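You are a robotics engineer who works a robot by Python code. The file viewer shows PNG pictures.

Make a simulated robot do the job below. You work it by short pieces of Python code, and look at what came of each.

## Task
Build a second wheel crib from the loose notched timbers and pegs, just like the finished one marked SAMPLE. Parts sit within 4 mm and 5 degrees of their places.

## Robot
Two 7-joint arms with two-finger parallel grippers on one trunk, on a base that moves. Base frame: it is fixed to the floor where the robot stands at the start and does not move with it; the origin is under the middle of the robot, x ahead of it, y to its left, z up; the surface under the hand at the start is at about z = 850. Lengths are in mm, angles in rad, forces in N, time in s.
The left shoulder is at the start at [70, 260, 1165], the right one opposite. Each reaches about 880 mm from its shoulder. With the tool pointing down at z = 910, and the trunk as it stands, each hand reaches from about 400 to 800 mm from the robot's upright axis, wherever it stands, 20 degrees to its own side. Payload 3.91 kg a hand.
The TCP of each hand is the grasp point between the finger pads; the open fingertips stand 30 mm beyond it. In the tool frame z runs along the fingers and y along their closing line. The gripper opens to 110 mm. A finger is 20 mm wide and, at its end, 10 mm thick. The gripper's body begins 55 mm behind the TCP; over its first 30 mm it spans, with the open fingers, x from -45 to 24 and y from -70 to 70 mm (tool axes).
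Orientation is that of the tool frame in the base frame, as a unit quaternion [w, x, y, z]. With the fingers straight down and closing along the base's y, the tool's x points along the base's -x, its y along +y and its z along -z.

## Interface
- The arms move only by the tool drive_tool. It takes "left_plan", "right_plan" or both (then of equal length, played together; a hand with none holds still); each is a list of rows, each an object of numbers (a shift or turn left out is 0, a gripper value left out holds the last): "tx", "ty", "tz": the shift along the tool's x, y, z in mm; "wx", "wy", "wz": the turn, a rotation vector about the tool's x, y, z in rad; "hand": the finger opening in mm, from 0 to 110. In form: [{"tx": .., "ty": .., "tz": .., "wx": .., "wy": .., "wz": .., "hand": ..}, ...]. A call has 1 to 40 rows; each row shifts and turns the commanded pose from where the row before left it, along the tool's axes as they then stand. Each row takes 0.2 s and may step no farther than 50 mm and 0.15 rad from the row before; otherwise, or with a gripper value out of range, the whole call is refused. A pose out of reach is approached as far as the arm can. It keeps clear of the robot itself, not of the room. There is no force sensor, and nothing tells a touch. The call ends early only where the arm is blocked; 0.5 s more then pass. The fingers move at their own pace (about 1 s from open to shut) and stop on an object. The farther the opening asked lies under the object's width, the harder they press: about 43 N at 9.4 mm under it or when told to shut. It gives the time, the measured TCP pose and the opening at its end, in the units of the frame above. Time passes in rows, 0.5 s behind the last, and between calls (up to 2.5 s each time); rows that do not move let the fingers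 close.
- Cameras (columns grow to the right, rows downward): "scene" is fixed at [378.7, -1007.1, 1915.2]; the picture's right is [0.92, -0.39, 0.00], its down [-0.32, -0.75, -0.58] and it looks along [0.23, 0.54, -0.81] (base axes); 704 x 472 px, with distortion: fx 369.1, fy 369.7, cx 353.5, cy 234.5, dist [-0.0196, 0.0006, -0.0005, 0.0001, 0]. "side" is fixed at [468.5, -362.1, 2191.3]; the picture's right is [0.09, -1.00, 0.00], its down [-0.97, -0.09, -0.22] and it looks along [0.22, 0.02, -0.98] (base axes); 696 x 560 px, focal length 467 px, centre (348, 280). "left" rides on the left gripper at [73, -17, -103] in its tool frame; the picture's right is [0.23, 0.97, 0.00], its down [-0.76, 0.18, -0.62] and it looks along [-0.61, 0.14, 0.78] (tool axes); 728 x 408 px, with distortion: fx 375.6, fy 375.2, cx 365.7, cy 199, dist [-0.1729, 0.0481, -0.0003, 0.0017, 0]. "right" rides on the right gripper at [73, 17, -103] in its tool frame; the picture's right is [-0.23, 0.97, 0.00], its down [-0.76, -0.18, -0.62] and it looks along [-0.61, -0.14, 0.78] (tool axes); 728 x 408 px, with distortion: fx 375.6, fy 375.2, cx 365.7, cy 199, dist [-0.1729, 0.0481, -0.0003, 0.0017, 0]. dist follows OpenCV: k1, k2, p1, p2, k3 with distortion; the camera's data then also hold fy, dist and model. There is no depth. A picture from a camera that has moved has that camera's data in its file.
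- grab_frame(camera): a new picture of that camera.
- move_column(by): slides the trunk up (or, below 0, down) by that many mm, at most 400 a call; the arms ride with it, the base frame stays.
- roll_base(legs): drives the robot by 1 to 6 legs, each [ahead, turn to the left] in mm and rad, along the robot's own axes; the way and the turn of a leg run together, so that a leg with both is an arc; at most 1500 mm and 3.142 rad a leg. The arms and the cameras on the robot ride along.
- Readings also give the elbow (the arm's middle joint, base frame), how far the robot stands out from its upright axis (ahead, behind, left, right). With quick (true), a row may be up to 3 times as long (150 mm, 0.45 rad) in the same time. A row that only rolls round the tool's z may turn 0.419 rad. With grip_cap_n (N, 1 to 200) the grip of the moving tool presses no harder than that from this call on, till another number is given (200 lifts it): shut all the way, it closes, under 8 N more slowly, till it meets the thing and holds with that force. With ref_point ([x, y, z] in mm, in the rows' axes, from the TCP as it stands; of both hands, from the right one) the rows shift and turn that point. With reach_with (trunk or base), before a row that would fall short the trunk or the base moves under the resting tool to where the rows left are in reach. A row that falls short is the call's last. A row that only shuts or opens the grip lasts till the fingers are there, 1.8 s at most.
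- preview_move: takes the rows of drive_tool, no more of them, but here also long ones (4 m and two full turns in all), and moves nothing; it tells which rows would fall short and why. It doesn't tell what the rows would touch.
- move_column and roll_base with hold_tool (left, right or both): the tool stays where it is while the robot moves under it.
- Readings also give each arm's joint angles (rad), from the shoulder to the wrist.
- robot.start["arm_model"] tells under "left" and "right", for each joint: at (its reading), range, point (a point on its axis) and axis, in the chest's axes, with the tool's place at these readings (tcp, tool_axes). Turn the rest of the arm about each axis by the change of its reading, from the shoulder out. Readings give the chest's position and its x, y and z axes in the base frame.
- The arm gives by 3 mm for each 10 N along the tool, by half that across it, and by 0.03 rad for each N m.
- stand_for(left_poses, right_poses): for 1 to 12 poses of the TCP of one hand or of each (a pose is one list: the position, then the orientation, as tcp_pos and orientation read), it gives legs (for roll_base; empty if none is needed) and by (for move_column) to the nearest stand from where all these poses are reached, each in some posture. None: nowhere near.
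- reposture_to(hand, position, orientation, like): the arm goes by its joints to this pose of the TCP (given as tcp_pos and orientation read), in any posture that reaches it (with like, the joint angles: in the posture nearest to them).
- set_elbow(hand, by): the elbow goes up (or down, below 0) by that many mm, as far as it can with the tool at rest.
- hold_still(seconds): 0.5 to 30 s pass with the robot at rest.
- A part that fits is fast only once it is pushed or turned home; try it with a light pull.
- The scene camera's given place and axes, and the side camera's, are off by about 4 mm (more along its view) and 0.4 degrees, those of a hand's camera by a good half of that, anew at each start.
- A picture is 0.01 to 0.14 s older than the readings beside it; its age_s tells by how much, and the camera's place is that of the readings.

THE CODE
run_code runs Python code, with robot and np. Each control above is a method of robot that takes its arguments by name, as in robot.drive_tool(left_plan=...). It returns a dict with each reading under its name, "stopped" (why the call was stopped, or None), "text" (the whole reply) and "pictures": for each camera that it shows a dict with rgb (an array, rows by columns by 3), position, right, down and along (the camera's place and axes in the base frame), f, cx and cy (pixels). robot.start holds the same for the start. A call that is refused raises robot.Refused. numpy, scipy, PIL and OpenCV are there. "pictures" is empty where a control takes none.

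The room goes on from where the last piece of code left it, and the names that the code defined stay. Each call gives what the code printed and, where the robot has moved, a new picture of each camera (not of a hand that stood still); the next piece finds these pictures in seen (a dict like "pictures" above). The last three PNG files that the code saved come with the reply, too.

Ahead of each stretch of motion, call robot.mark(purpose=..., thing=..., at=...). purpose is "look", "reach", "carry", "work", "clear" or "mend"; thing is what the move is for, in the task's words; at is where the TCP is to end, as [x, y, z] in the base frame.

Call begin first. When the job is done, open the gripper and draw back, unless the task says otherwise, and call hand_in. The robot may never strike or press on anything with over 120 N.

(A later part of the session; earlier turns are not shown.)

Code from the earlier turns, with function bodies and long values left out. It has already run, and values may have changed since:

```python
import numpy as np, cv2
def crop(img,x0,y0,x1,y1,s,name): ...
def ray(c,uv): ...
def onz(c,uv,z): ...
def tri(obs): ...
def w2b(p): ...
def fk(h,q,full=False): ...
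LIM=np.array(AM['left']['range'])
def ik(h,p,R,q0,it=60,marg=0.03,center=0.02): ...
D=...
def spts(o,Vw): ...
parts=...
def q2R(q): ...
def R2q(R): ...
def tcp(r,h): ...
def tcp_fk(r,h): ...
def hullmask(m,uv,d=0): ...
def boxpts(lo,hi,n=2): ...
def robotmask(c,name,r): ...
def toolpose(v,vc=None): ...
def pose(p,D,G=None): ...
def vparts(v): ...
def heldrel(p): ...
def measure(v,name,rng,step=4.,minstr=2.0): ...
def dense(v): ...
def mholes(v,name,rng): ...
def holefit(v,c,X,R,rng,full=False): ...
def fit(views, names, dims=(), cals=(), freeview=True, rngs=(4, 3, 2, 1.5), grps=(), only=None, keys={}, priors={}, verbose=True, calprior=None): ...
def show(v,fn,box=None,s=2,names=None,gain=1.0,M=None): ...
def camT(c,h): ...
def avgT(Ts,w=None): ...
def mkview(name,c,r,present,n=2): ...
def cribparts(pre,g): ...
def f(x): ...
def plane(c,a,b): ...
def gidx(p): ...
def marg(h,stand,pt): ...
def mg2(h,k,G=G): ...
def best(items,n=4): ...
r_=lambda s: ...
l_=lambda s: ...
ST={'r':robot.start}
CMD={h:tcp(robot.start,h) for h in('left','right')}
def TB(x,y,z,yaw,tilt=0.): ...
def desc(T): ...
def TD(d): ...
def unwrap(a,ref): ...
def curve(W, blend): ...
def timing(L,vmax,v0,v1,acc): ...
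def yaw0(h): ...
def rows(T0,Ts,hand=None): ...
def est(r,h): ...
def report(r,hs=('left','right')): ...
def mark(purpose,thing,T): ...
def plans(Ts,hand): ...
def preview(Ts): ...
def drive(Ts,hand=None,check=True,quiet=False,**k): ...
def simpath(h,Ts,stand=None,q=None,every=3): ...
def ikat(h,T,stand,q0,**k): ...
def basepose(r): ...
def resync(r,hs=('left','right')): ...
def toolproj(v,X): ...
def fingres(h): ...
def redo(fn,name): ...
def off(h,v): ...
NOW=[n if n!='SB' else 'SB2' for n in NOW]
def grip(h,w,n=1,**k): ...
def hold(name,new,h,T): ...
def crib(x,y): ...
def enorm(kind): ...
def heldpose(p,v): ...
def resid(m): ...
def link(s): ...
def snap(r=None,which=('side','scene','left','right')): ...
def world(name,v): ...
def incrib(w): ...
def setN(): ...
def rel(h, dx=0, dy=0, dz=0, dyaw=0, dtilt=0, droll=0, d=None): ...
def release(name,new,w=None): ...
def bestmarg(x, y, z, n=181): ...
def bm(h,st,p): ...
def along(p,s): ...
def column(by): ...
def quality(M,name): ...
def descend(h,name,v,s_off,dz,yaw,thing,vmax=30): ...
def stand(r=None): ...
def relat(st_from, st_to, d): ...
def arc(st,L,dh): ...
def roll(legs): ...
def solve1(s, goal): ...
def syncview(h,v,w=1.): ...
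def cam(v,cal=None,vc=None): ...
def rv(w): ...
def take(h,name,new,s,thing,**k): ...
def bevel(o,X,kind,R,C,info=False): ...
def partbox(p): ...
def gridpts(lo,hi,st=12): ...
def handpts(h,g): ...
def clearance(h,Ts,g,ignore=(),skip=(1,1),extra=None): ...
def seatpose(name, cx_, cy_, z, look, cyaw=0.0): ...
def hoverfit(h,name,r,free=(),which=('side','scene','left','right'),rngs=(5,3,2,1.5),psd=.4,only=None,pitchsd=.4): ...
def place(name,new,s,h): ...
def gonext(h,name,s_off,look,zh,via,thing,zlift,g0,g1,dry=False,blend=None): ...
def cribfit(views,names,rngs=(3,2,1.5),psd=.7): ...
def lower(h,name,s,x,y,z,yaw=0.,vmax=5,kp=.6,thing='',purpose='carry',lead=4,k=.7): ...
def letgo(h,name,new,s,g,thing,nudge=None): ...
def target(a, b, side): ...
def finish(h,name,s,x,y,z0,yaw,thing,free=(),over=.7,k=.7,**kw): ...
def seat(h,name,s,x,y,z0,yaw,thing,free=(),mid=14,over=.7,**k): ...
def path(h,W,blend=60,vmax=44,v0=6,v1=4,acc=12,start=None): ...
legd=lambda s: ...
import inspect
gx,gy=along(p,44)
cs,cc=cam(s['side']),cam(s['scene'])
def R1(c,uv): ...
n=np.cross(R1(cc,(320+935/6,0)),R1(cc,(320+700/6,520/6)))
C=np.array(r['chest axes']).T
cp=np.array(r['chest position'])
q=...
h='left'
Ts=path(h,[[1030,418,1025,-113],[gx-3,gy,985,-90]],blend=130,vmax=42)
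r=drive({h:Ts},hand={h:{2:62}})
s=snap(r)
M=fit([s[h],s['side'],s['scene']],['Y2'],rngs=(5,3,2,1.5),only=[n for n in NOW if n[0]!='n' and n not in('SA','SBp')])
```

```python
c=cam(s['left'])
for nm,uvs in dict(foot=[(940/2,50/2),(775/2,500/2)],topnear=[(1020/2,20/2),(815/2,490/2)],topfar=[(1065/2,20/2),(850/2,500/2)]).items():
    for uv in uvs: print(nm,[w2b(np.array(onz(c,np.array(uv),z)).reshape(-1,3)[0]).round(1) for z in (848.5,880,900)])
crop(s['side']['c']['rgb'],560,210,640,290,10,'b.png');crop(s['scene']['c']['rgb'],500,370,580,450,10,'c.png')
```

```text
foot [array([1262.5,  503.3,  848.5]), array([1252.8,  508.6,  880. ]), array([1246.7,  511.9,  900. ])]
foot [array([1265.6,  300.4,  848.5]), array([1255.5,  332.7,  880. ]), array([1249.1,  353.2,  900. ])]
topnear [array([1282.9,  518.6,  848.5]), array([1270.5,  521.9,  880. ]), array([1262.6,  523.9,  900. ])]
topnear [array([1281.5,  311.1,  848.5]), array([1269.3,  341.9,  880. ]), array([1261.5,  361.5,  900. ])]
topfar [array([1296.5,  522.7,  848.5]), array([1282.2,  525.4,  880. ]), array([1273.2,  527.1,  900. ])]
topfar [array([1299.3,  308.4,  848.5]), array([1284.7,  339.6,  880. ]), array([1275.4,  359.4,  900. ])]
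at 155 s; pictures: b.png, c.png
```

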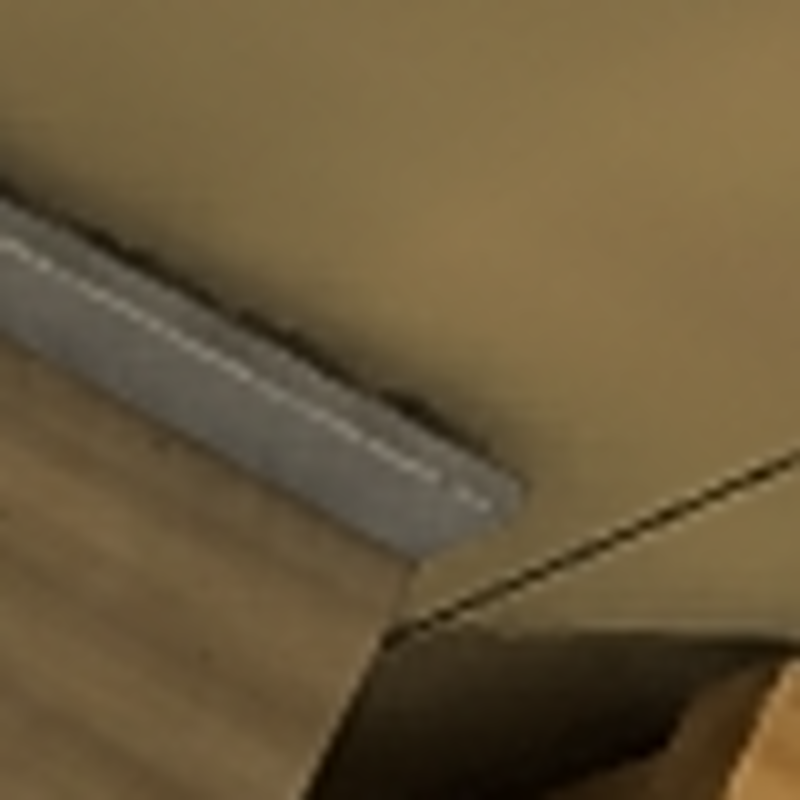

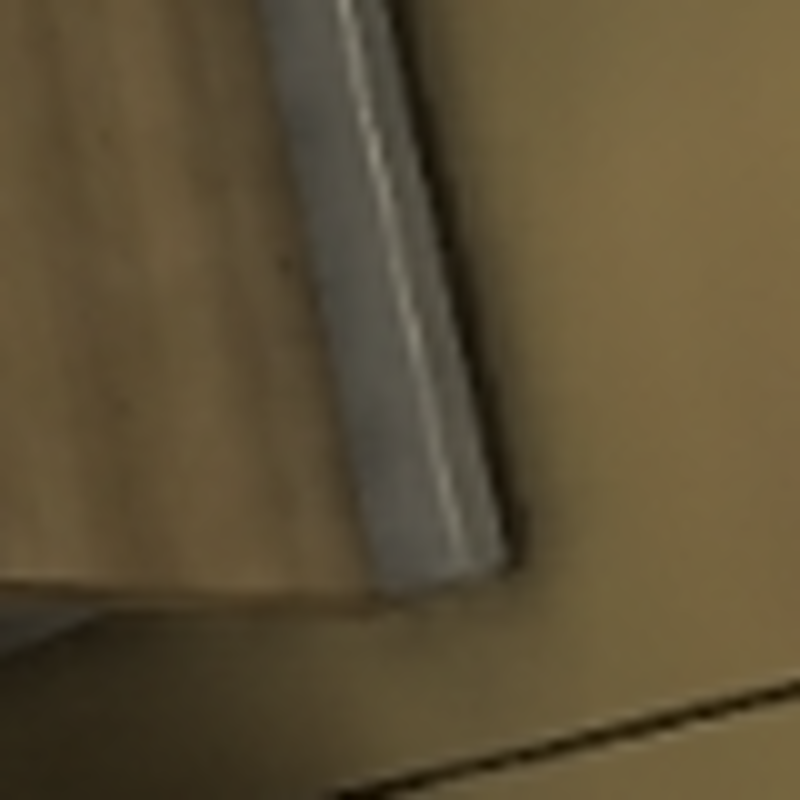

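```python
s,ok=descend('left','Y2',s['left'],44,52.5,-90,'curb',vmax=22);print(ok)
show(s['left'],'a.png')
```

```text
t 156.1 stopped None base [366.9 347.1] -56.96 chest z 1379.8
left cmd [1208.68  472.23  901.67  -89.99    0.3    -0.2 ] gap 61.9 q [ 1.13  1.14 -2.12  0.67 -0.73  0.54  0.83]
   read [ 0.27 -2.3  -2.07 -0.   -0.01  0.02] fk [ 1.3  -1.31 -2.81 -0.01 -0.16 -0.  ]
p Y2: x=1209.02(0.23) y=426.48(0.29) yaw=90.02(0.11)
v 185: 0.76(0.36) -0.37(0.55) -0.87(0.26) -0.11(1.29) 0.08(1.30) 0.24(1.24)
resid [(185, 'left', 74, 0.15), (186, 'side', 817, 0.19), (187, 'scene', 645, 0.26)]
moved -0.17 -0.04 along 43.64 lateral -0.12 dz -2.95 dyaw -0.0 quality (0.16, 127) off [ 0.45 -2.11 -3.63  0.01 -0.04  0.06]
True
at 156 s; pictures: scene, left, side, a.png
```

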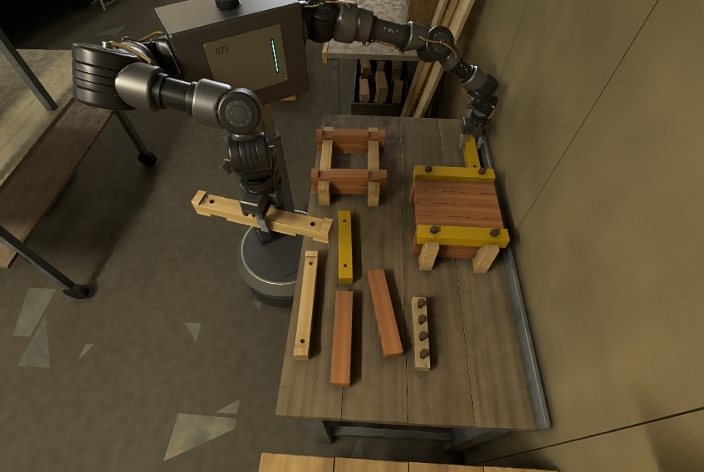

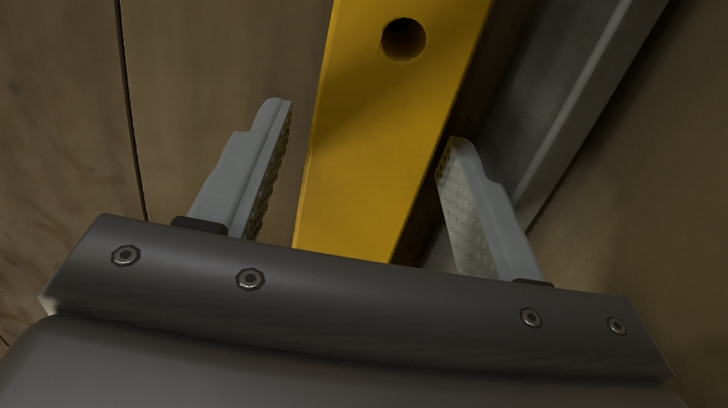

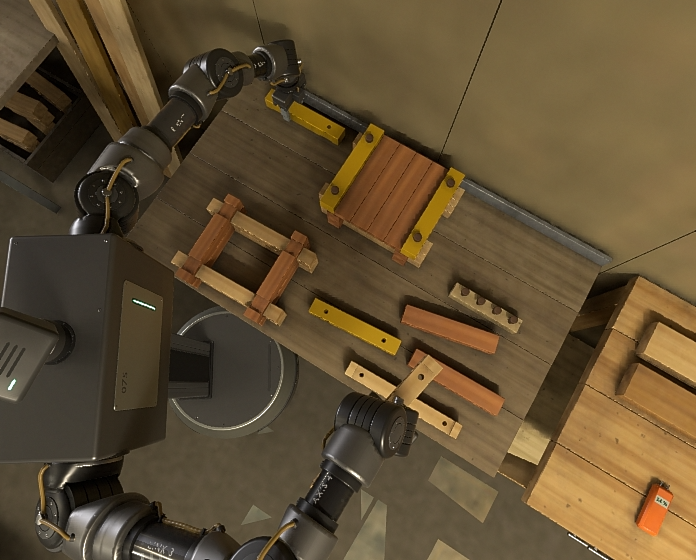

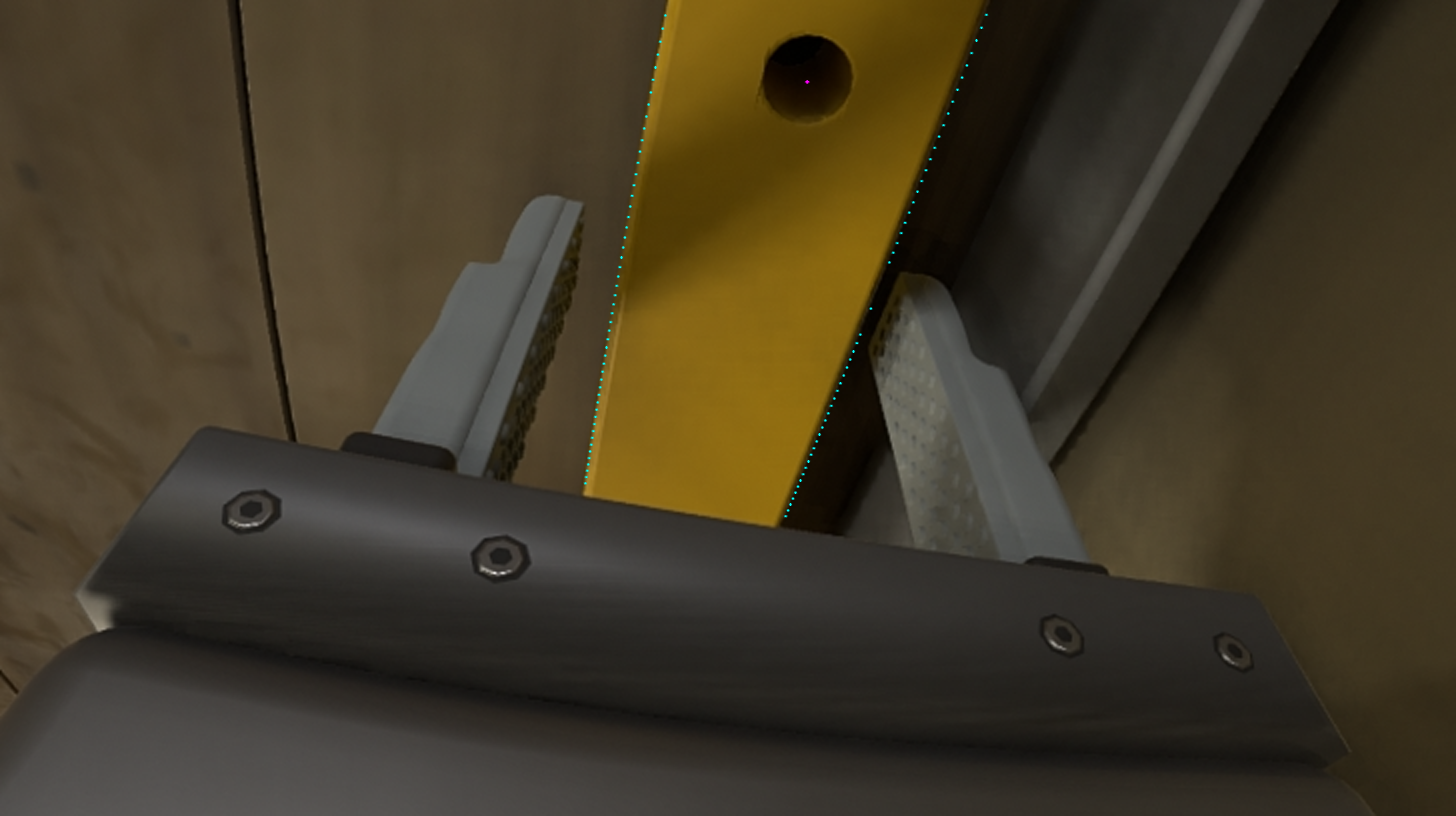

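```python
h='left';T=TD(desc(CMD[h])+[0,0,3.2,0,0,0]);mark('reach','curb',T)
r=robot.drive_tool(left_plan=rows(CMD[h],[T])+[{},{'hand':0.}]);CMD[h]=T;report(r,[h])
s=snap(r,(h,'side','scene'));M=fit(list(s.values()),['Y2'],rngs=(3,2,1.5),priors={('Y2','x'):(parts['Y2']['x'],.5),('Y2','y'):(parts['Y2']['y'],.3)})
hold('Y2','Y2h',h,toolpose(s[h]));print(off(h,s[h]))
show(s[h],'a.png')
```

```text
t 157.8 stopped None base [366.9 347.1] -56.96 chest z 1379.8
left cmd [1208.68  472.23  904.87  -89.99    0.3    -0.2 ] gap 44.0 q [ 1.13  1.14 -2.12  0.67 -0.74  0.54  0.82]
   read [ 0.54 -2.17 -3.37 -0.   -0.05  0.18] fk [ 1.61 -1.35 -4.17  0.15 -0.04  0.05]
p Y2: x=1209.58(0.23) y=426.59(0.23) yaw=90.02(0.10)
v 188: 0.50(0.36) -0.25(0.55) 1.17(0.27) -0.03(1.29) -0.14(1.30) 0.34(1.24)
resid [(188, 'left', 50, 0.15), (189, 'side', 818, 0.19), (190, 'scene', 644, 0.26)]
held {'kind': 'curb', 'hand': 'left', 'x': 43.13527492994089, 'y': 0.0, 'z': -53.623980097752494, 'yaw': 0.0, 'pitch': -0.24400875660196383, 'roll': 0.0} was y -0.07 yaw -0.04
[ 0.83 -2.73 -2.57  0.04 -0.06  0.1 ]
at 158 s; pictures: scene, left, side, a.png
```

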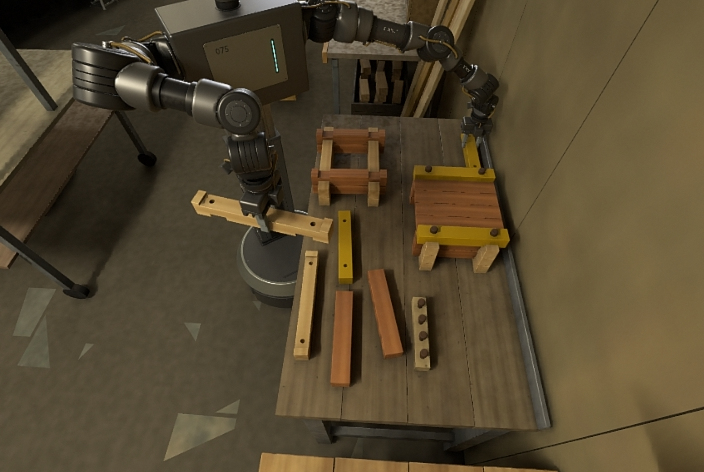

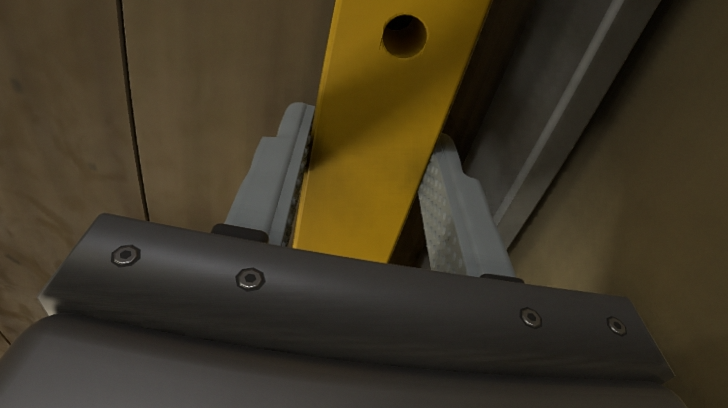

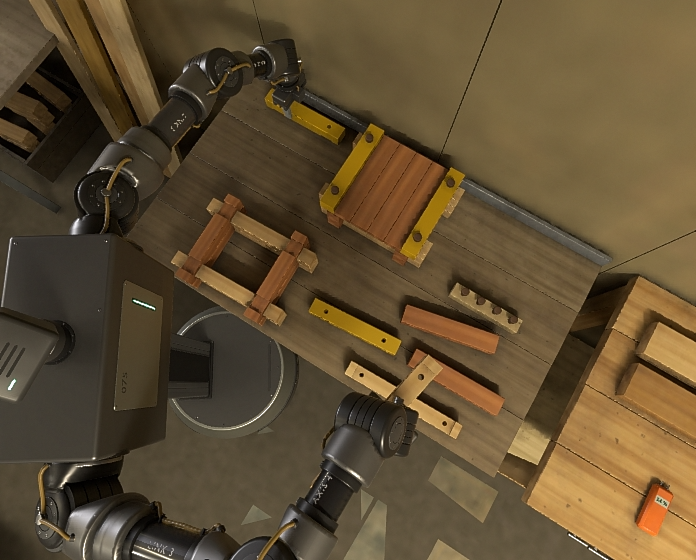

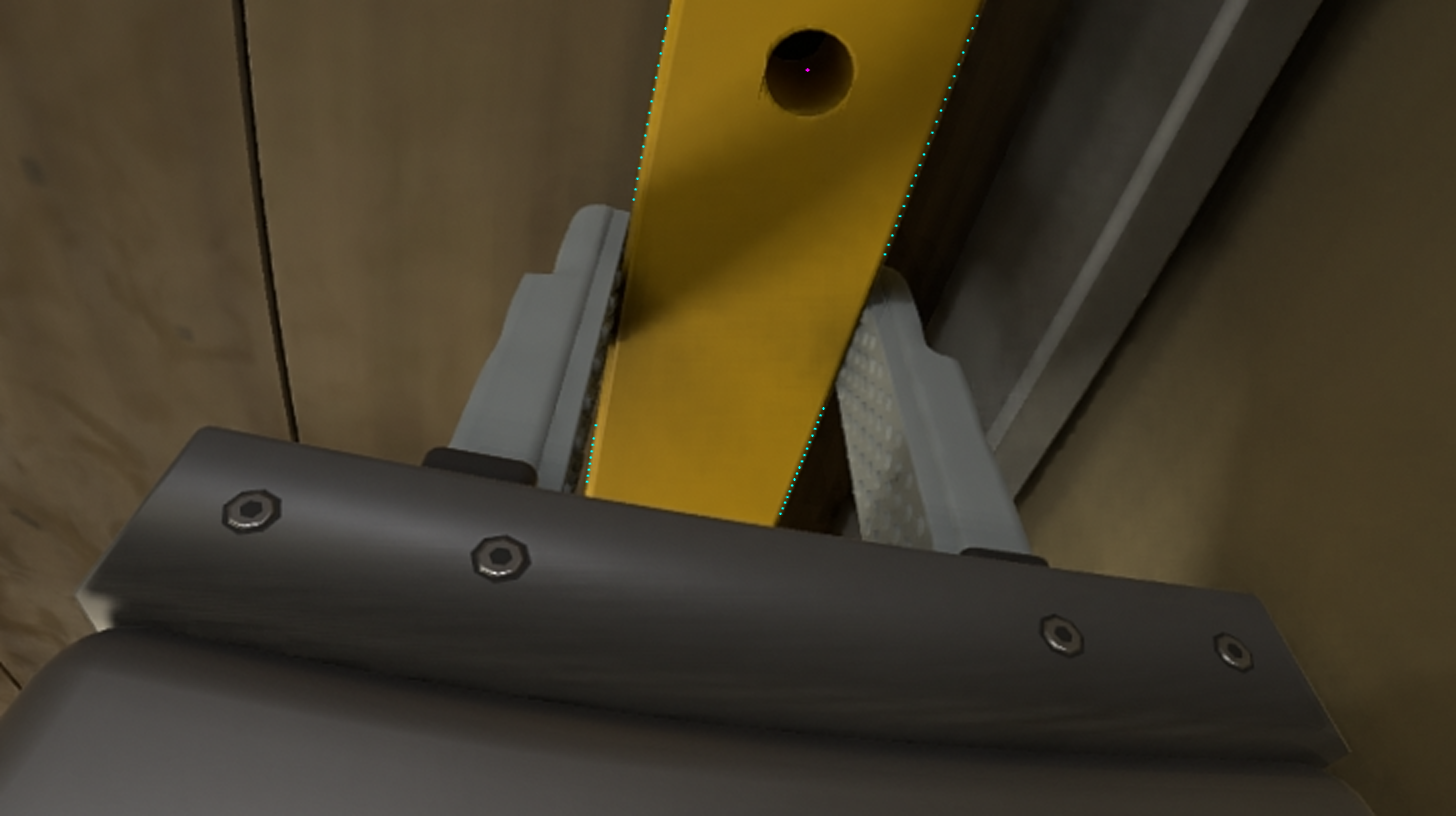

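```python
h='left';D['Wc']=44.1;c=desc(CMD[h]);st=stand()
def relp(st,x,y): a=np.radians(st[2]);return [st[0]+x*np.cos(a)-y*np.sin(a),st[1]+x*np.sin(a)+y*np.cos(a)]
for xy in [(450,330),(430,370),(400,420),(480,380)]:
    p_=relp(st,*xy);print(xy,np.round(p_),bm(h,st,p_+[1120])[0],np.round(relp([368,345,-6],*xy)))
W=[[c[0]-4,c[1],985,c[3]],[1050,455,1035,-122],[965,370,1105,-150],relp(st,440,380)+[1120,-185]]
Ts=path(h,W,blend=[(45,70),100,100],vmax=40);print(len(Ts))
clearance(h,Ts,44);simpath(h,Ts,every=2);preview({h:Ts})
```

```text
(450, 330) [890. 149.] 0.294508988150056 [850. 626.]
(430, 370) [912. 188.] 0.30161328451802527 [834. 668.]
(400, 420) [938. 240.] 0.3008289269585658 [810. 721.]
(480, 380) [948. 152.] 0.29789065165958695 [885. 673.]
18
clear wall:8 wall:9 wall:18 wall:44 wall:77 s5n:77 s5n:64 s5n:63 sCl:83 n4r:79 n4r:83 n4r:88 sCl:89 sCl:65 sCl:41 sCl:36 sCl:37 sCl:38
0 [ 1.12  1.18 -1.95  0.69 -0.88  0.45  0.71] 0.1 [1208.11  472.23  916.09  -89.99]
2 [ 1.2   1.33 -1.75  0.9  -1.09  0.25  0.61] 0.0 [1197.33  471.31  969.49  -91.7 ]
4 [ 1.2   1.53 -1.6   1.38 -1.18  0.06  0.6 ] 0.0 [1135.06  464.47 1007.5  -104.4 ]
6 [ 1.1   1.64 -1.46  1.73 -1.22 -0.03  0.59] 0.0 [1071.77  451.54 1031.28 -118.31]
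8 [ 1.    1.66 -1.27  1.99 -1.31 -0.06  0.59] 0.0 [1019.5   423.27 1060.81 -132.22]
10 [-0.19  1.72 -0.06  2.17 -1.28 -0.02  0.62] 0.1 [ 980.9   376.89 1090.84 -146.13]
12 [-0.6   2.05  0.16  2.24 -0.95  0.02  0.63] 0.0 [ 955.26  315.25 1107.74 -160.04]
14 [-0.79  2.26  0.33  2.19 -0.84  0.08  0.56] 0.0 [ 938.31  243.54 1115.26 -173.93]
16 [-0.88  2.37  0.46  2.12 -0.84  0.13  0.49] 0.0 [ 927.86  194.02 1119.27  176.7 ]
17 [-0.9   2.38  0.48  2.11 -0.85  0.14  0.47] 0.0 [ 925.97  185.06 1120.    175.  ]
every row is in reach
at 158 s; pictures: scene, side
```

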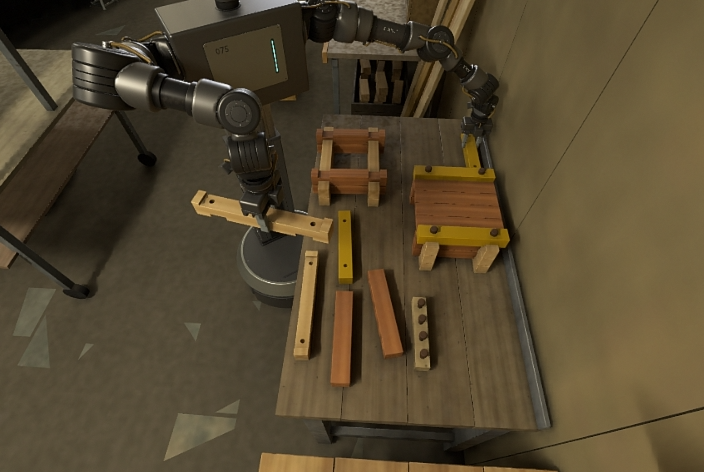

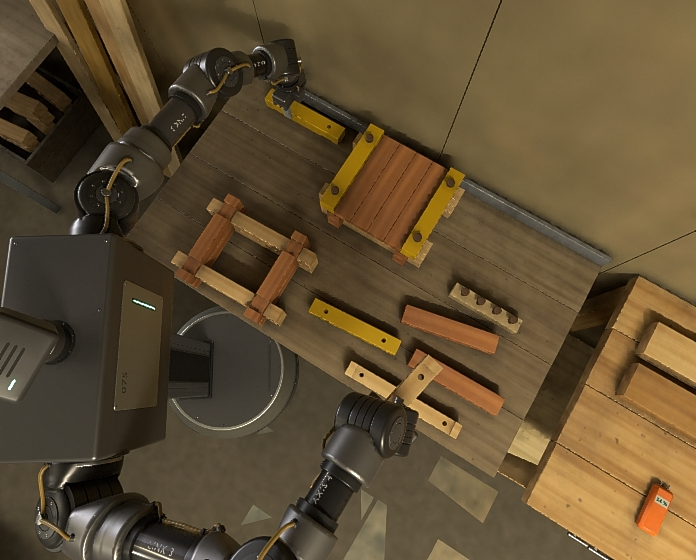

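```python
stC=np.array([366.9,347.1,-6,1380.])
W=[[c[0]-4,c[1],985,c[3]],[1050,455,1035,-122],[965,370,1110,-150],relp(st,440,370)+[1130,-185]]
Ts=path(h,W,blend=[(45,70),100,100],vmax=40)
sp=seatpose('Y2h',0,127.6,124,180);print(sp)
a=relat(stC,st,sp+[0,0,70,0,0,0]);b=relat(stC,st,sp)
T2=path(h,[a,b],blend=30,vmax=44,start=Ts[-1]);print(len(Ts),len(T2))
simpath(h,Ts+T2,every=3);pr=preview({h:Ts+T2});print({k:v for k,v in pr.items() if k not in('pictures','text')})
```

```text
[ 758.06  438.16 1026.12 -178.29    0.24    0.  ]
18 10
0 [ 1.12  1.18 -1.95  0.69 -0.88  0.45  0.71] 0.1 [1208.11  472.23  916.16  -89.99]
3 [ 1.22  1.44 -1.66  1.16 -1.15  0.13  0.6 ] 0.0 [1168.25  468.16  994.39  -97.55]
6 [ 1.1   1.64 -1.46  1.73 -1.22 -0.03  0.59] 0.0 [1071.    451.29 1032.02 -118.49]
9 [ 0.97  1.63 -1.14  2.1  -1.41 -0.05  0.6 ] 0.0 [ 997.54  401.44 1081.12 -139.43]
12 [-0.58  2.06  0.16  2.25 -0.95  0.04  0.65] 0.0 [ 952.03  312.02 1114.58 -160.38]
15 [-0.83  2.34  0.43  2.17 -0.85  0.12  0.55] 0.0 [ 924.75  208.37 1126.98 -179.71]
18 [-0.9   2.41  0.54  2.14 -0.87  0.13  0.5 ] 0.0 [ 906.5   175.83 1128.39  172.89]
21 [-1.12  2.54  0.88  2.28 -1.02  0.02  0.53] 0.0 [ 810.59  143.17 1114.44  154.67]
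22 [-1.12  2.54  0.92  2.33 -0.99  0.01  0.45] 41.2 [ 769.73  129.26 1108.5   146.91]
23 [-1.12  2.54  0.95  2.37 -0.95 -0.    0.36] 84.3 [ 728.87  115.34 1102.56  139.15]
24 [-1.12  2.54  0.94  2.4  -0.89 -0.02  0.26] 128.9 [ 691.45  102.6  1089.33  132.04]
25 [-1.12  2.54  0.84  2.39 -0.79 -0.08  0.18] 154.1 [ 684.62  100.28 1057.57  130.75]
26 [-1.12  2.54  0.77  2.38 -0.73 -0.11  0.13] 167.7 [ 684.62  100.28 1035.97  130.75]
27 [-1.12  2.54  0.74  2.38 -0.7  -0.12  0.11] 174.2 [ 684.62  100.28 1026.12  130.75]
left hand would fall short: row 11, 23, 24, 25, 26, 27, 28 (row 11: joint 5 at its end (1 is at the shoulder); short by 10.0 mm and 0.035 rad; another posture of the arm reaches the last pose; with reach_with the robot looks for a place from which the rows are in reach)
{'stopped': None, 'left hand would fall short': 'row 11, 23, 24, 25, 26, 27, 28 (row 11: joint 5 at its end (1 is at the shoulder); short by 10.0 mm and 0.035 rad; another posture of the arm reaches the last pose; with reach_with the robot looks for a place from which the rows are in reach)'}
at 158 s; pictures: scene, side
```

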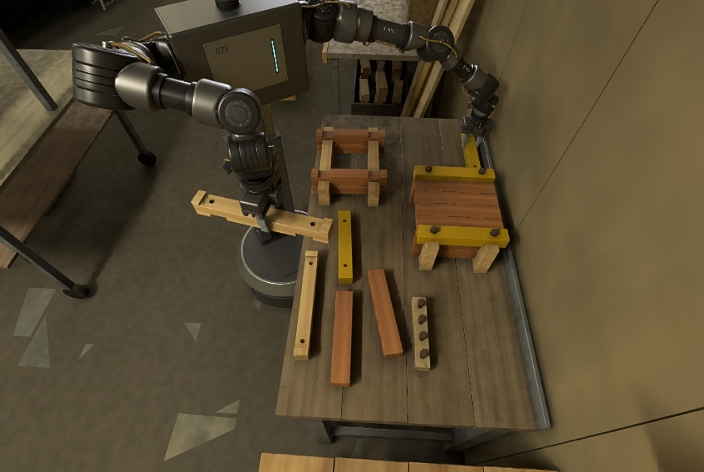

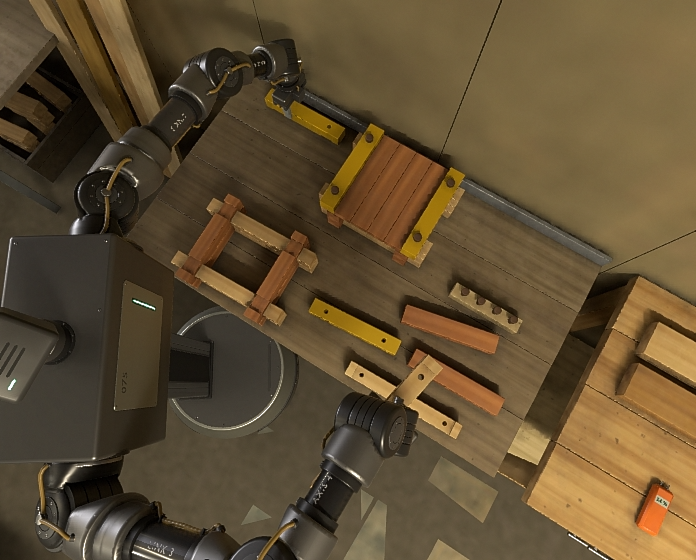

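```python
print(LIM);print(bm(h,stC,sp[:3]),bm(h,stC,sp[:3]+[0,0,60]))
def tryW(W,blend,cont=True):
    Ts=path(h,W,blend=blend,vmax=40);T2=path(h,[a,b],blend=30,vmax=44,start=Ts[-1])
    pr=robot.preview_move(**plans({h:Ts+T2},None));print(len(Ts),len(T2),pr['text'][:260]);return Ts,T2
for W in ([[c[0]-4,c[1],985,c[3]],[1050,420,1045,-115],[965,330,1100,-135],relp(st,440,370)+[1115,-185]],
          [[c[0]-4,c[1],985,c[3]],[1080,410,1060,-110],[1000,300,1110,-135],relp(st,470,360)+[1120,-185]],
          [[c[0]-4,c[1],985,c[3]],[1100,400,1085,-110],[1030,280,1115,-135],relp(st,480,370)+[1120,-185]],
          [[c[0]-4,c[1],985,c[3]],[1030,418,1030,-120],[930,320,1060,-160],relp(st,400,340)+[1070,-185]]):
    Ts,T2=tryW(W,[(45,70),100,100]);clearance(h,Ts,44);simpath(h,Ts+T2,every=3)
```

```text
[[-1.15  2.97]
 [-0.4   2.57]
 [-2.57  2.57]
 [ 0.03  2.51]
 [-1.47  1.47]
 [-2.01  2.01]
 [-3.    3.  ]]
(np.float64(0.3393073702428171), array([ 1.7 ,  0.14, -2.21,  2.17, -0.98, -0.22]), np.float64(-2.7925268031909276)) (np.float64(0.2417375172143843), array([ 1.84,  0.27, -2.06,  2.27, -1.09, -0.06]), np.float64(-2.7925268031909276))
19 10 every row is in reach
clear wall:8 wall:9 wall:19 wall:45 s5f:60 s5n:53 s5n:28 s5n:22 sCl:28 sCl:49 sCl:59 sCl:60 sCl:53 sCl:43 sCl:32 sCl:30 sCl:31 sCl:32 sCl:33
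0 [ 1.13  1.18 -1.95  0.7  -0.88  0.45  0.71] 0.1 [1208.1   472.23  916.44  -89.99]
3 [ 1.24  1.43 -1.66  1.16 -1.17  0.12  0.64] 0.0 [1168.35  459.92  996.6   -95.88]
6 [ 1.18  1.58 -1.47  1.75 -1.29 -0.05  0.76] 0.0 [1067.44  420.22 1040.27 -112.76]
9 [ 1.88  1.48 -2.02  2.12 -1.44 -0.05  0.91] 0.0 [ 986.62  350.29 1085.61 -130.92]
12 [ 1.87  1.26 -1.99  2.19 -1.41 -0.    0.82] 0.0 [ 948.73  278.23 1105.12 -152.22]
15 [ 1.89  1.05 -2.04  2.14 -1.33  0.03  0.59] 0.0 [ 928.48  214.16 1111.55 -173.51]
18 [ 1.9   0.95 -2.05  2.09 -1.29  0.06  0.44] 0.0 [ 917.59  179.61 1115.    175.  ]
21 [ 1.87  0.79 -2.04  2.22 -1.25  0.02  0.49] 0.0 [ 851.43  157.08 1109.64  162.43]
24 [ 1.83  0.42 -2.01  2.3  -1.17 -0.04  0.53] 0.0 [ 728.98  115.38 1099.72  139.17]
27 [ 1.67  0.26 -2.05  2.2  -1.15 -0.18  0.44] 0.0 [ 684.62  100.28 1035.88  130.75]
28 [ 1.64  0.26 -2.05  2.18 -1.15 -0.21  0.42] 0.0 [ 684.62  100.28 1026.12  130.75]
19 10 every row is in reach
clear wall:8 wall:9 wall:17 wall:40 s5f:47 sCl:47 s5n:27 sCl:10 sCl:6 sCl:19 sCl:29 sCl:33 sCl:33 sCl:33 sCl:34 sCl:36 sCl:37 sCl:38 sCl:38
0 [ 1.13  1.18 -1.95  0.7  -0.88  0.45  0.71] 0.1 [1208.09  472.23  916.51  -89.99]
3 [ 1.26  1.42 -1.67  1.13 -1.19  0.13  0.64] 0.0 [1173.68  456.69 1000.9   -94.98]
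6 [ 1.3   1.53 -1.5   1.68 -1.38 -0.03  0.77] 0.0 [1085.4   403.83 1056.99 -110.67]
9 [ 1.89  1.39 -2.01  1.97 -1.44  0.    0.85] 0.0 [1016.83  321.48 1098.23 -130.65]
12 [ 1.9   1.19 -2.02  2.05 -1.39  0.04  0.75] 0.0 [ 974.67  248.57 1113.36 -152.04]
15 [ 1.9   0.98 -2.05  2.02 -1.31  0.08  0.54] 0.0 [ 942.79  183.96 1117.69 -173.43]
18 [ 1.9   0.88 -2.06  1.99 -1.28  0.1   0.41] 0.0 [ 925.56  149.01 1120.    175.  ]
21 [ 1.87  0.75 -2.04  2.14 -1.24  0.05  0.46] 0.0 [ 857.06  135.15 1113.21  162.42]
24 [ 1.83  0.42 -2.01  2.28 -1.17 -0.03  0.51] 0.0 [ 730.38  109.53 1100.66  139.15]
27 [ 1.67  0.26 -2.05  2.2  -1.15 -0.18  0.44] 0.0 [ 684.62  100.28 1035.9   130.75]
28 [ 1.64  0.26 -2.05  2.18 -1.15 -0.21  0.42] 0.0 [ 684.62  100.28 1026.12  130.75]
19 11 every row is in reach
clear wall:8 wall:9 wall:16 wall:33 s5f:40 sCl:42 sCl:21 sCl:9 sCl:20 sCl:27 sCl:31 sCl:34 sCl:35 sCl:36 sCl:36 sCl:37 sCl:37 sCl:38 sCl:38
0 [ 1.13  1.18 -1.95  0.7  -0.88  0.44  0.71] 0.1 [1208.09  472.23  916.58  -89.99]
3 [ 1.29  1.4  -1.68  1.09 -1.2   0.13  0.62] 0.0 [1180.29  455.29 1005.31  -94.68]
6 [ 1.51  1.5  -1.64  1.58 -1.44 -0.01  0.73] 0.0 [1106.32  396.16 1074.75 -110.12]
9 [ 1.9   1.33 -2.01  1.84 -1.44  0.04  0.78] 0.0 [1044.46  305.48 1107.71 -130.41]
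12 [ 1.91  1.15 -2.04  1.93 -1.37  0.07  0.66] 0.0 [ 999.45  234.86 1116.65 -151.88]
15 [ 1.9   0.98 -2.06  1.94 -1.31  0.1   0.47] 0.0 [ 960.52  177.3  1118.83 -173.34]
18 [ 1.9   0.88 -2.06  1.93 -1.28  0.11  0.35] 0.0 [ 939.4   146.08 1120.    175.  ]
21 [ 1.88  0.79 -2.04  2.08 -1.25  0.07  0.41] 0.0 [ 878.05  135.05 1114.25  164.34]
24 [ 1.84  0.5  -2.01  2.26 -1.18 -0.01  0.49] 0.0 [ 759.6   113.75 1103.15  143.77]
27 [ 1.72  0.26 -2.04  2.23 -1.15 -0.14  0.46] 0.0 [ 684.62  100.28 1053.94  130.75]
29 [ 1.64  0.26 -2.05  2.18 -1.15 -0.21  0.42] 0.0 [ 684.62  100.28 1026.12  130.75]
18 10 every row is in reach
clear wall:8 wall:9 wall:20 wall:48 s5f:67 s5n:52 s5n:33 s5n:37 n4r:50 n4r:33 n4r:35 n4r:39 n4r:43 n4r:46 s5n:32 sCl:3 sCl:0 sCl:0
0 [ 1.13  1.18 -1.95  0.7  -0.88  0.45  0.71] 0.1 [1208.1   472.23  916.49  -89.99]
3 [ 1.22  1.44 -1.66  1.18 -1.15  0.12  0.64] 0.0 [1164.66  459.77  993.24  -96.88]
6 [ 1.13  1.58 -1.48  1.78 -1.22 -0.07  0.71] 0.0 [1058.63  422.71 1022.89 -116.5 ]
9 [ 1.1   1.53 -1.36  2.09 -1.35 -0.14  0.69] 0.0 [ 985.37  374.23 1043.39 -137.86]
12 [ 1.46  1.35 -1.68  2.25 -1.42 -0.15  0.67] 0.0 [ 932.47  311.56 1057.95 -159.22]
15 [ 1.7   1.03 -1.96  2.26 -1.31 -0.12  0.63] 0.0 [ 883.95  224.42 1067.76 -179.39]
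18 [ 1.75  0.9  -2.02  2.25 -1.26 -0.1   0.61] 0.0 [ 861.89  192.25 1071.23  172.92]
21 [ 1.78  0.64 -2.03  2.32 -1.21 -0.1   0.61] 0.0 [ 786.3   153.03 1081.84  154.94]
24 [ 1.8   0.29 -2.01  2.28 -1.15 -0.07  0.51] 0.0 [ 689.85  102.99 1087.17  131.99]
27 [ 1.64  0.26 -2.05  2.18 -1.15 -0.21  0.42] 0.0 [ 684.62  100.28 1026.12  130.75]
at 158 s; pictures: scene, side
```

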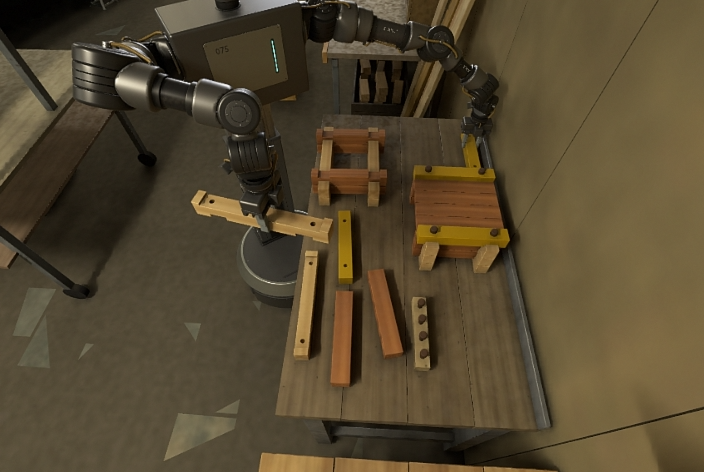

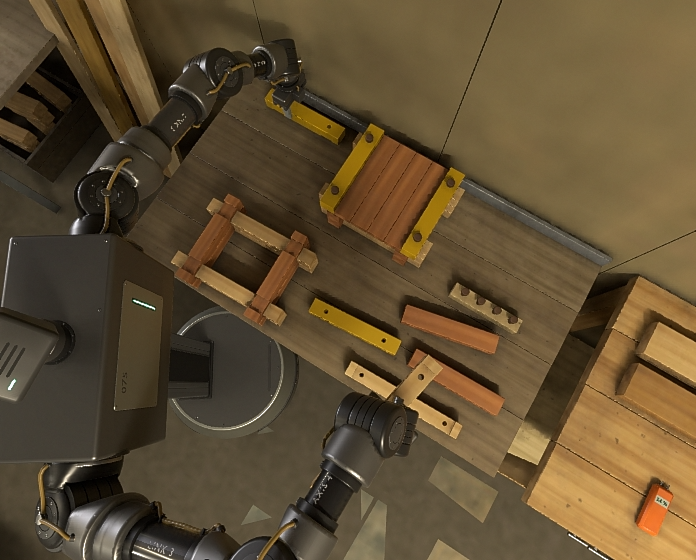

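```python
W=[[c[0]-6,c[1],995,c[3]-2],[1050,420,1048,-128],[965,330,1100,-155],relp(st,435,360)+[1120,-187]]
Ts,T2=tryW(W,[(50,70),100,100]);clearance(h,Ts,44)
pr=robot.preview_move(**plans({h:Ts+T2},None))
if pr['text'].startswith('every row'):
    mark('carry','curb',Ts[-1]);r=drive({h:Ts})
    s,M=hoverfit(h,'Y2h',r,pitchsd=2);show(s[h],'a.png')
```

```text
18 10 every row is in reach
clear wall:8 wall:9 wall:15 wall:37 s5f:65 s5n:66 s5n:45 s5n:41 sCl:59 n4r:68 n4r:70 n4r:79 sCl:71 sCl:51 sCl:33 sCl:34 sCl:37 sCl:38
t 161.9 stopped None base [366.8 347.1] -56.96 chest z 1380.1
left cmd [ 906.48  178.35 1120.    173.      0.      0.  ] gap 43.7 q [ 1.91  0.93 -2.05  2.12 -1.29  0.06  0.45]
   read [ 2.04 -0.59 -1.4   0.01  0.    0.  ] fk [ 1.45 -0.58 -1.21  0.14  0.03 -0.22]
p Y2h: x=43.40(0.22) y=0.24(0.05) z=-53.22(0.20) yaw=-0.02(0.04) pitch=-0.46(0.19)
v 193: 0.19(0.09) -0.50(0.14) -0.02(0.10) 0.83(0.41) 1.58(0.40) 1.32(0.17)
v 194: 0.66(0.13) 0.83(0.19) 0.27(0.17) -0.71(0.45) -0.17(0.35) -0.74(0.25)
resid [(191, 'side', 791, 0.18), (192, 'scene', 645, 0.22), (193, 'left', 754, 0.32), (194, 'right', 494, 0.25)]
held in crib [ 141.21 -131.45  217.72   -8.61   -0.51    0.1 ] (0.22, 137) off [ 0.94 -1.15 -0.96  0.12 -0.05 -0.1 ]
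at 162 s; pictures: scene, left, side, a.png
```

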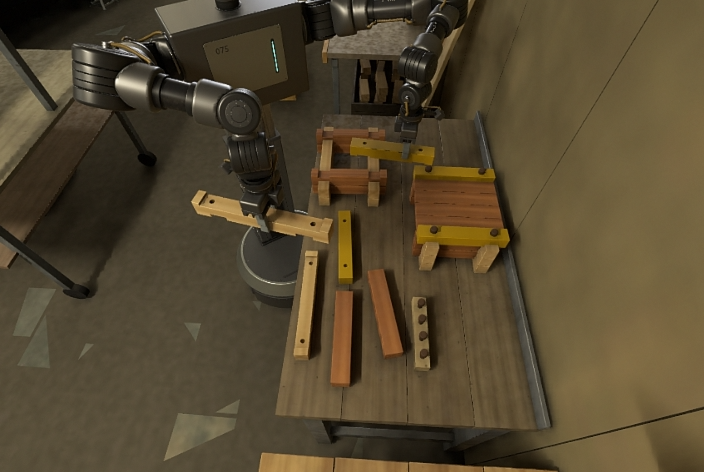

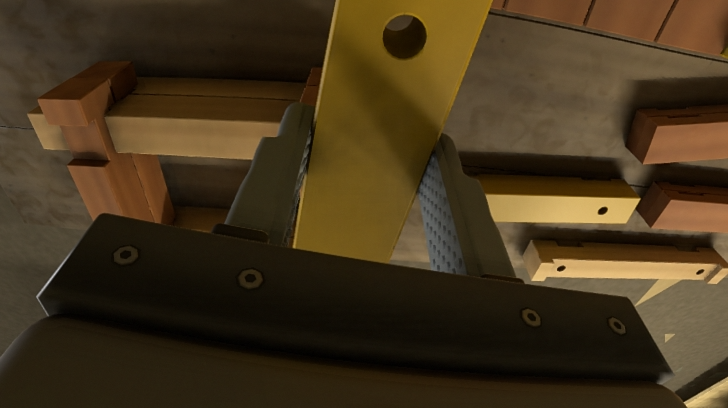

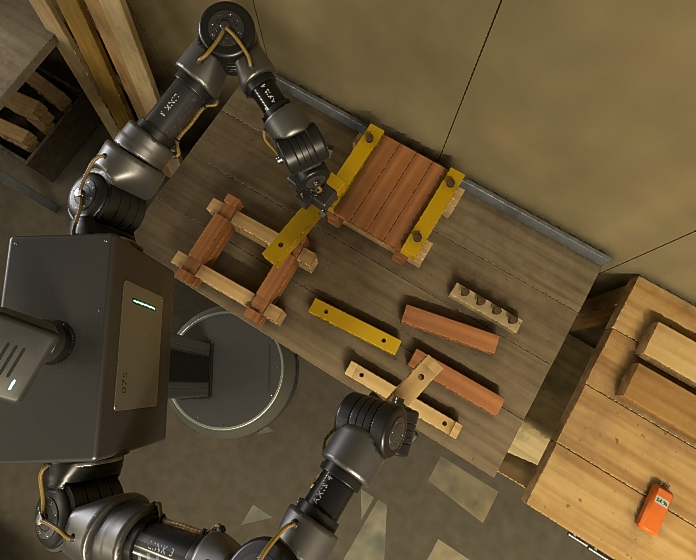

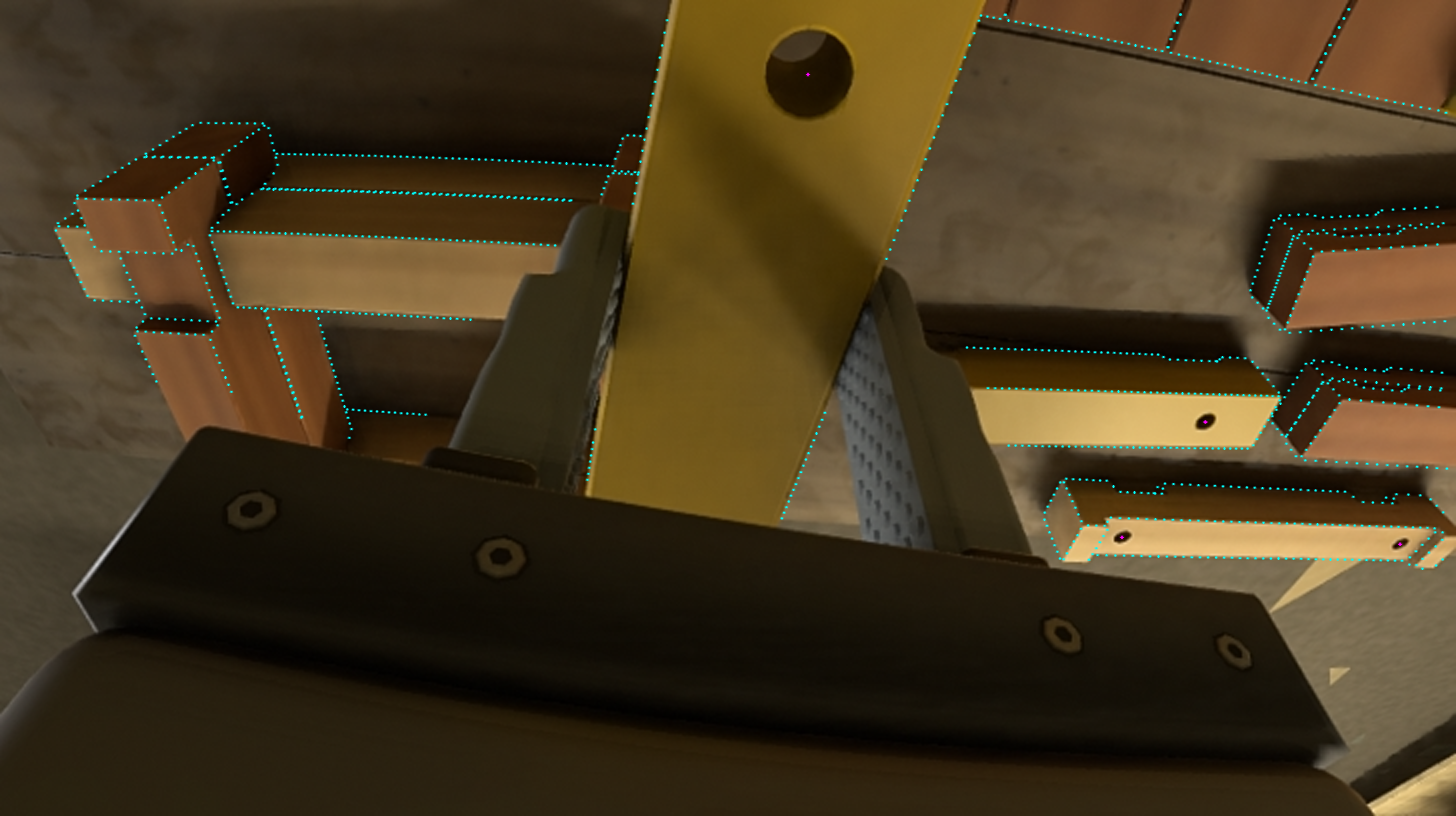

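```python
st=stand();h='right'
xf=target('n4r','n4l',1);xn=target('n4r','n4l',-1)
def chain(h,poses,stT,start=None,lab=''):
    st=stand();Ts=[];T0=start or CMD[h]
    for d in poses:
        d=relat(stT,st,list(d)+[0]*(6-len(d)));Ts+=path(h,[d],vmax=150,v0=150,v1=150,start=Ts[-1] if Ts else T0)
    pr=robot.preview_move(**plans({h:Ts},None));print(lab,len(Ts),pr['text'][:250]);return Ts
sf=seatpose('B2h',xf[0],xf[1],92,90,xf[2]);print(sf)
up=lambda d,z:np.array(list(d[:2])+[d[2]+z]+list(d[3:]))
b1=[621.3,-263.2,885.5,91.4];sn=list(crib(-90,0))+[977.5,91.7]
p1=[736,-364.5,903.5,91.3];p2=[855,-281.6,903.5,102.2];pl=lambda y:list(crib(0,y))+[848.5+124+35,181.7]
for hd in (-6,-10,-2):
    stT=np.array([366.8,347.1,hd,1380]);print(hd)
    chain(h,[up(sf,60),sf,up(sf,70),up(b1,140),b1,up(b1,170),up(sn,70),sn,up(sn,70),up(p1,120),p1,up(p1,160),up(pl(77),60),pl(77)],stT)
    print([round(bm(h,stT,p_[:3])[0],2) for p_ in (sf,up(sf,60),b1,sn,up(sn,60),p1,up(p1,-20),p2,pl(77),up(pl(77),50),pl(12),pl(-118))],round(bm('left',stT,sp[:3])[0],2),round(bm('left',stT,up(sp,50)[:3])[0],2))
```

```text
target [90.18  0.36] -0.14 span 219.5
target [-89.82  -0.25] -0.14 span 219.68
[808.44 327.37 977.15  91.58  -0.12   0.  ]
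-6
 33 right hand would fall short: row 14, 15, 16, 17, 18, 19 (row 14: joint 3, 4 at its end (1 is at the shoulder); short by 71.0 mm and 0.0 rad; another posture of the arm reaches the last pose; with reach_with the robot looks for a place from which the 
[np.float64(0.28), np.float64(0.3), np.float64(0.66), np.float64(0.27), np.float64(0.23), np.float64(0.56), np.float64(0.56), np.float64(0.4), np.float64(0.15), np.float64(0.16), np.float64(0.28), np.float64(0.37)] 0.34 0.26
-10
 34 right hand would fall short: row 15, 16 (row 15: joint 3, 4 at its end (1 is at the shoulder); short by 13.0 mm and 0.0 rad; another posture of the arm reaches the last pose; with reach_with the robot looks for a place from which the rows are in reac
[np.float64(0.22), np.float64(0.23), np.float64(0.64), np.float64(0.21), np.float64(0.24), np.float64(0.54), np.float64(0.46), np.float64(0.29), np.float64(0.09), np.float64(0.1), np.float64(0.22), np.float64(0.41)] 0.27 0.2
-2
 33 right hand would fall short: row 14, 15, 16, 17, 18, 19, 20 (row 14: joint 4 at its end (1 is at the shoulder); short by 106.0 mm and 0.0 rad; another posture of the arm reaches the last pose; with reach_with the robot looks for a place from which th
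[np.float64(0.35), np.float64(0.36), np.float64(0.74), np.float64(0.29), np.float64(0.19), np.float64(0.57), np.float64(0.62), np.float64(0.51), np.float64(0.22), np.float64(0.2), np.float64(0.34), np.float64(0.29)] 0.4 0.33
at 162 s; pictures: scene, side
```

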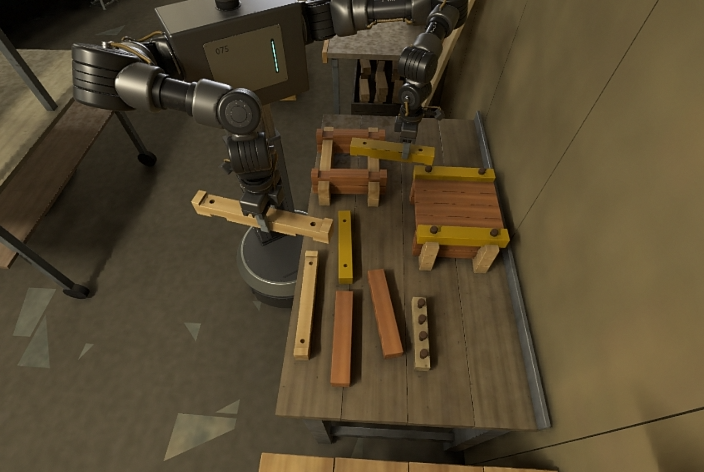

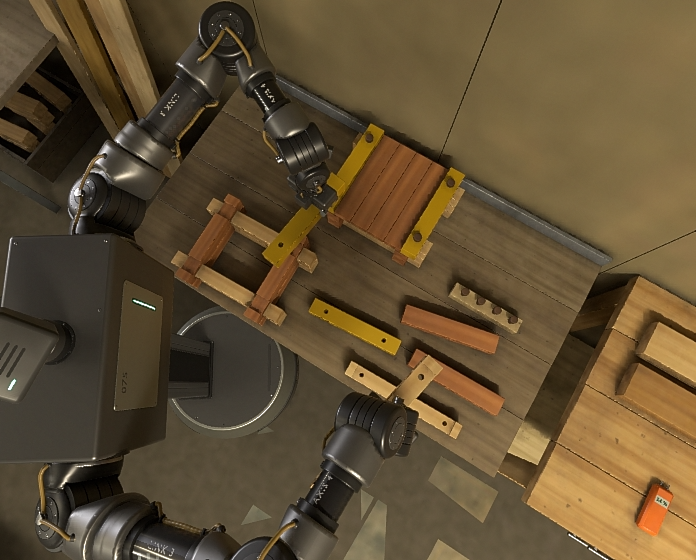

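```python
for hd in (-6,-3):
    stT=np.array([366.8,347.1,hd,1380]);print(hd)
    chain(h,[up(sf,60),sf,up(sf,70),up(b1,140),b1,up(b1,110),[740,-30,1020,91],[720,170,1040,91],up(sn,50),sn,up(sn,60),[720,170,1040,91],up(p1,120),p1],stT)
    chain(h,[up(p1,100),p1,up(p1,130),[760,100,1060,150],up(pl(77),50),pl(77),up(pl(77),60),[780,100,1060,150],up(p2,100),p2,up(p2,-20),up(p2,130),[780,100,1060,170],up(pl(-118),50),pl(-118)],stT)
    print([round(bm(h,stT,p_[:3])[0],2) for p_ in (sf,up(sf,60),b1,sn,up(sn,60),p1,up(p1,-20),p2,up(p2,-20),pl(77),up(pl(77),50),pl(12),pl(-118))],round(bm('left',stT,sp[:3])[0],2),round(bm('left',stT,up(sp,50)[:3])[0],2))
```

```text
-6
 26 every row is in reach
 28 every row is in reach
[np.float64(0.28), np.float64(0.3), np.float64(0.66), np.float64(0.27), np.float64(0.23), np.float64(0.56), np.float64(0.56), np.float64(0.4), np.float64(0.33), np.float64(0.15), np.float64(0.16), np.float64(0.28), np.float64(0.37)] 0.34 0.26
-3
 26 every row is in reach
 29 every row is in reach
[np.float64(0.33), np.float64(0.34), np.float64(0.72), np.float64(0.3), np.float64(-0.03), np.float64(0.58), np.float64(0.6), np.float64(0.49), np.float64(0.43), np.float64(0.2), np.float64(0.19), np.float64(0.32), np.float64(0.31)] 0.39 0.32
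at 162 s; pictures: scene, side
```

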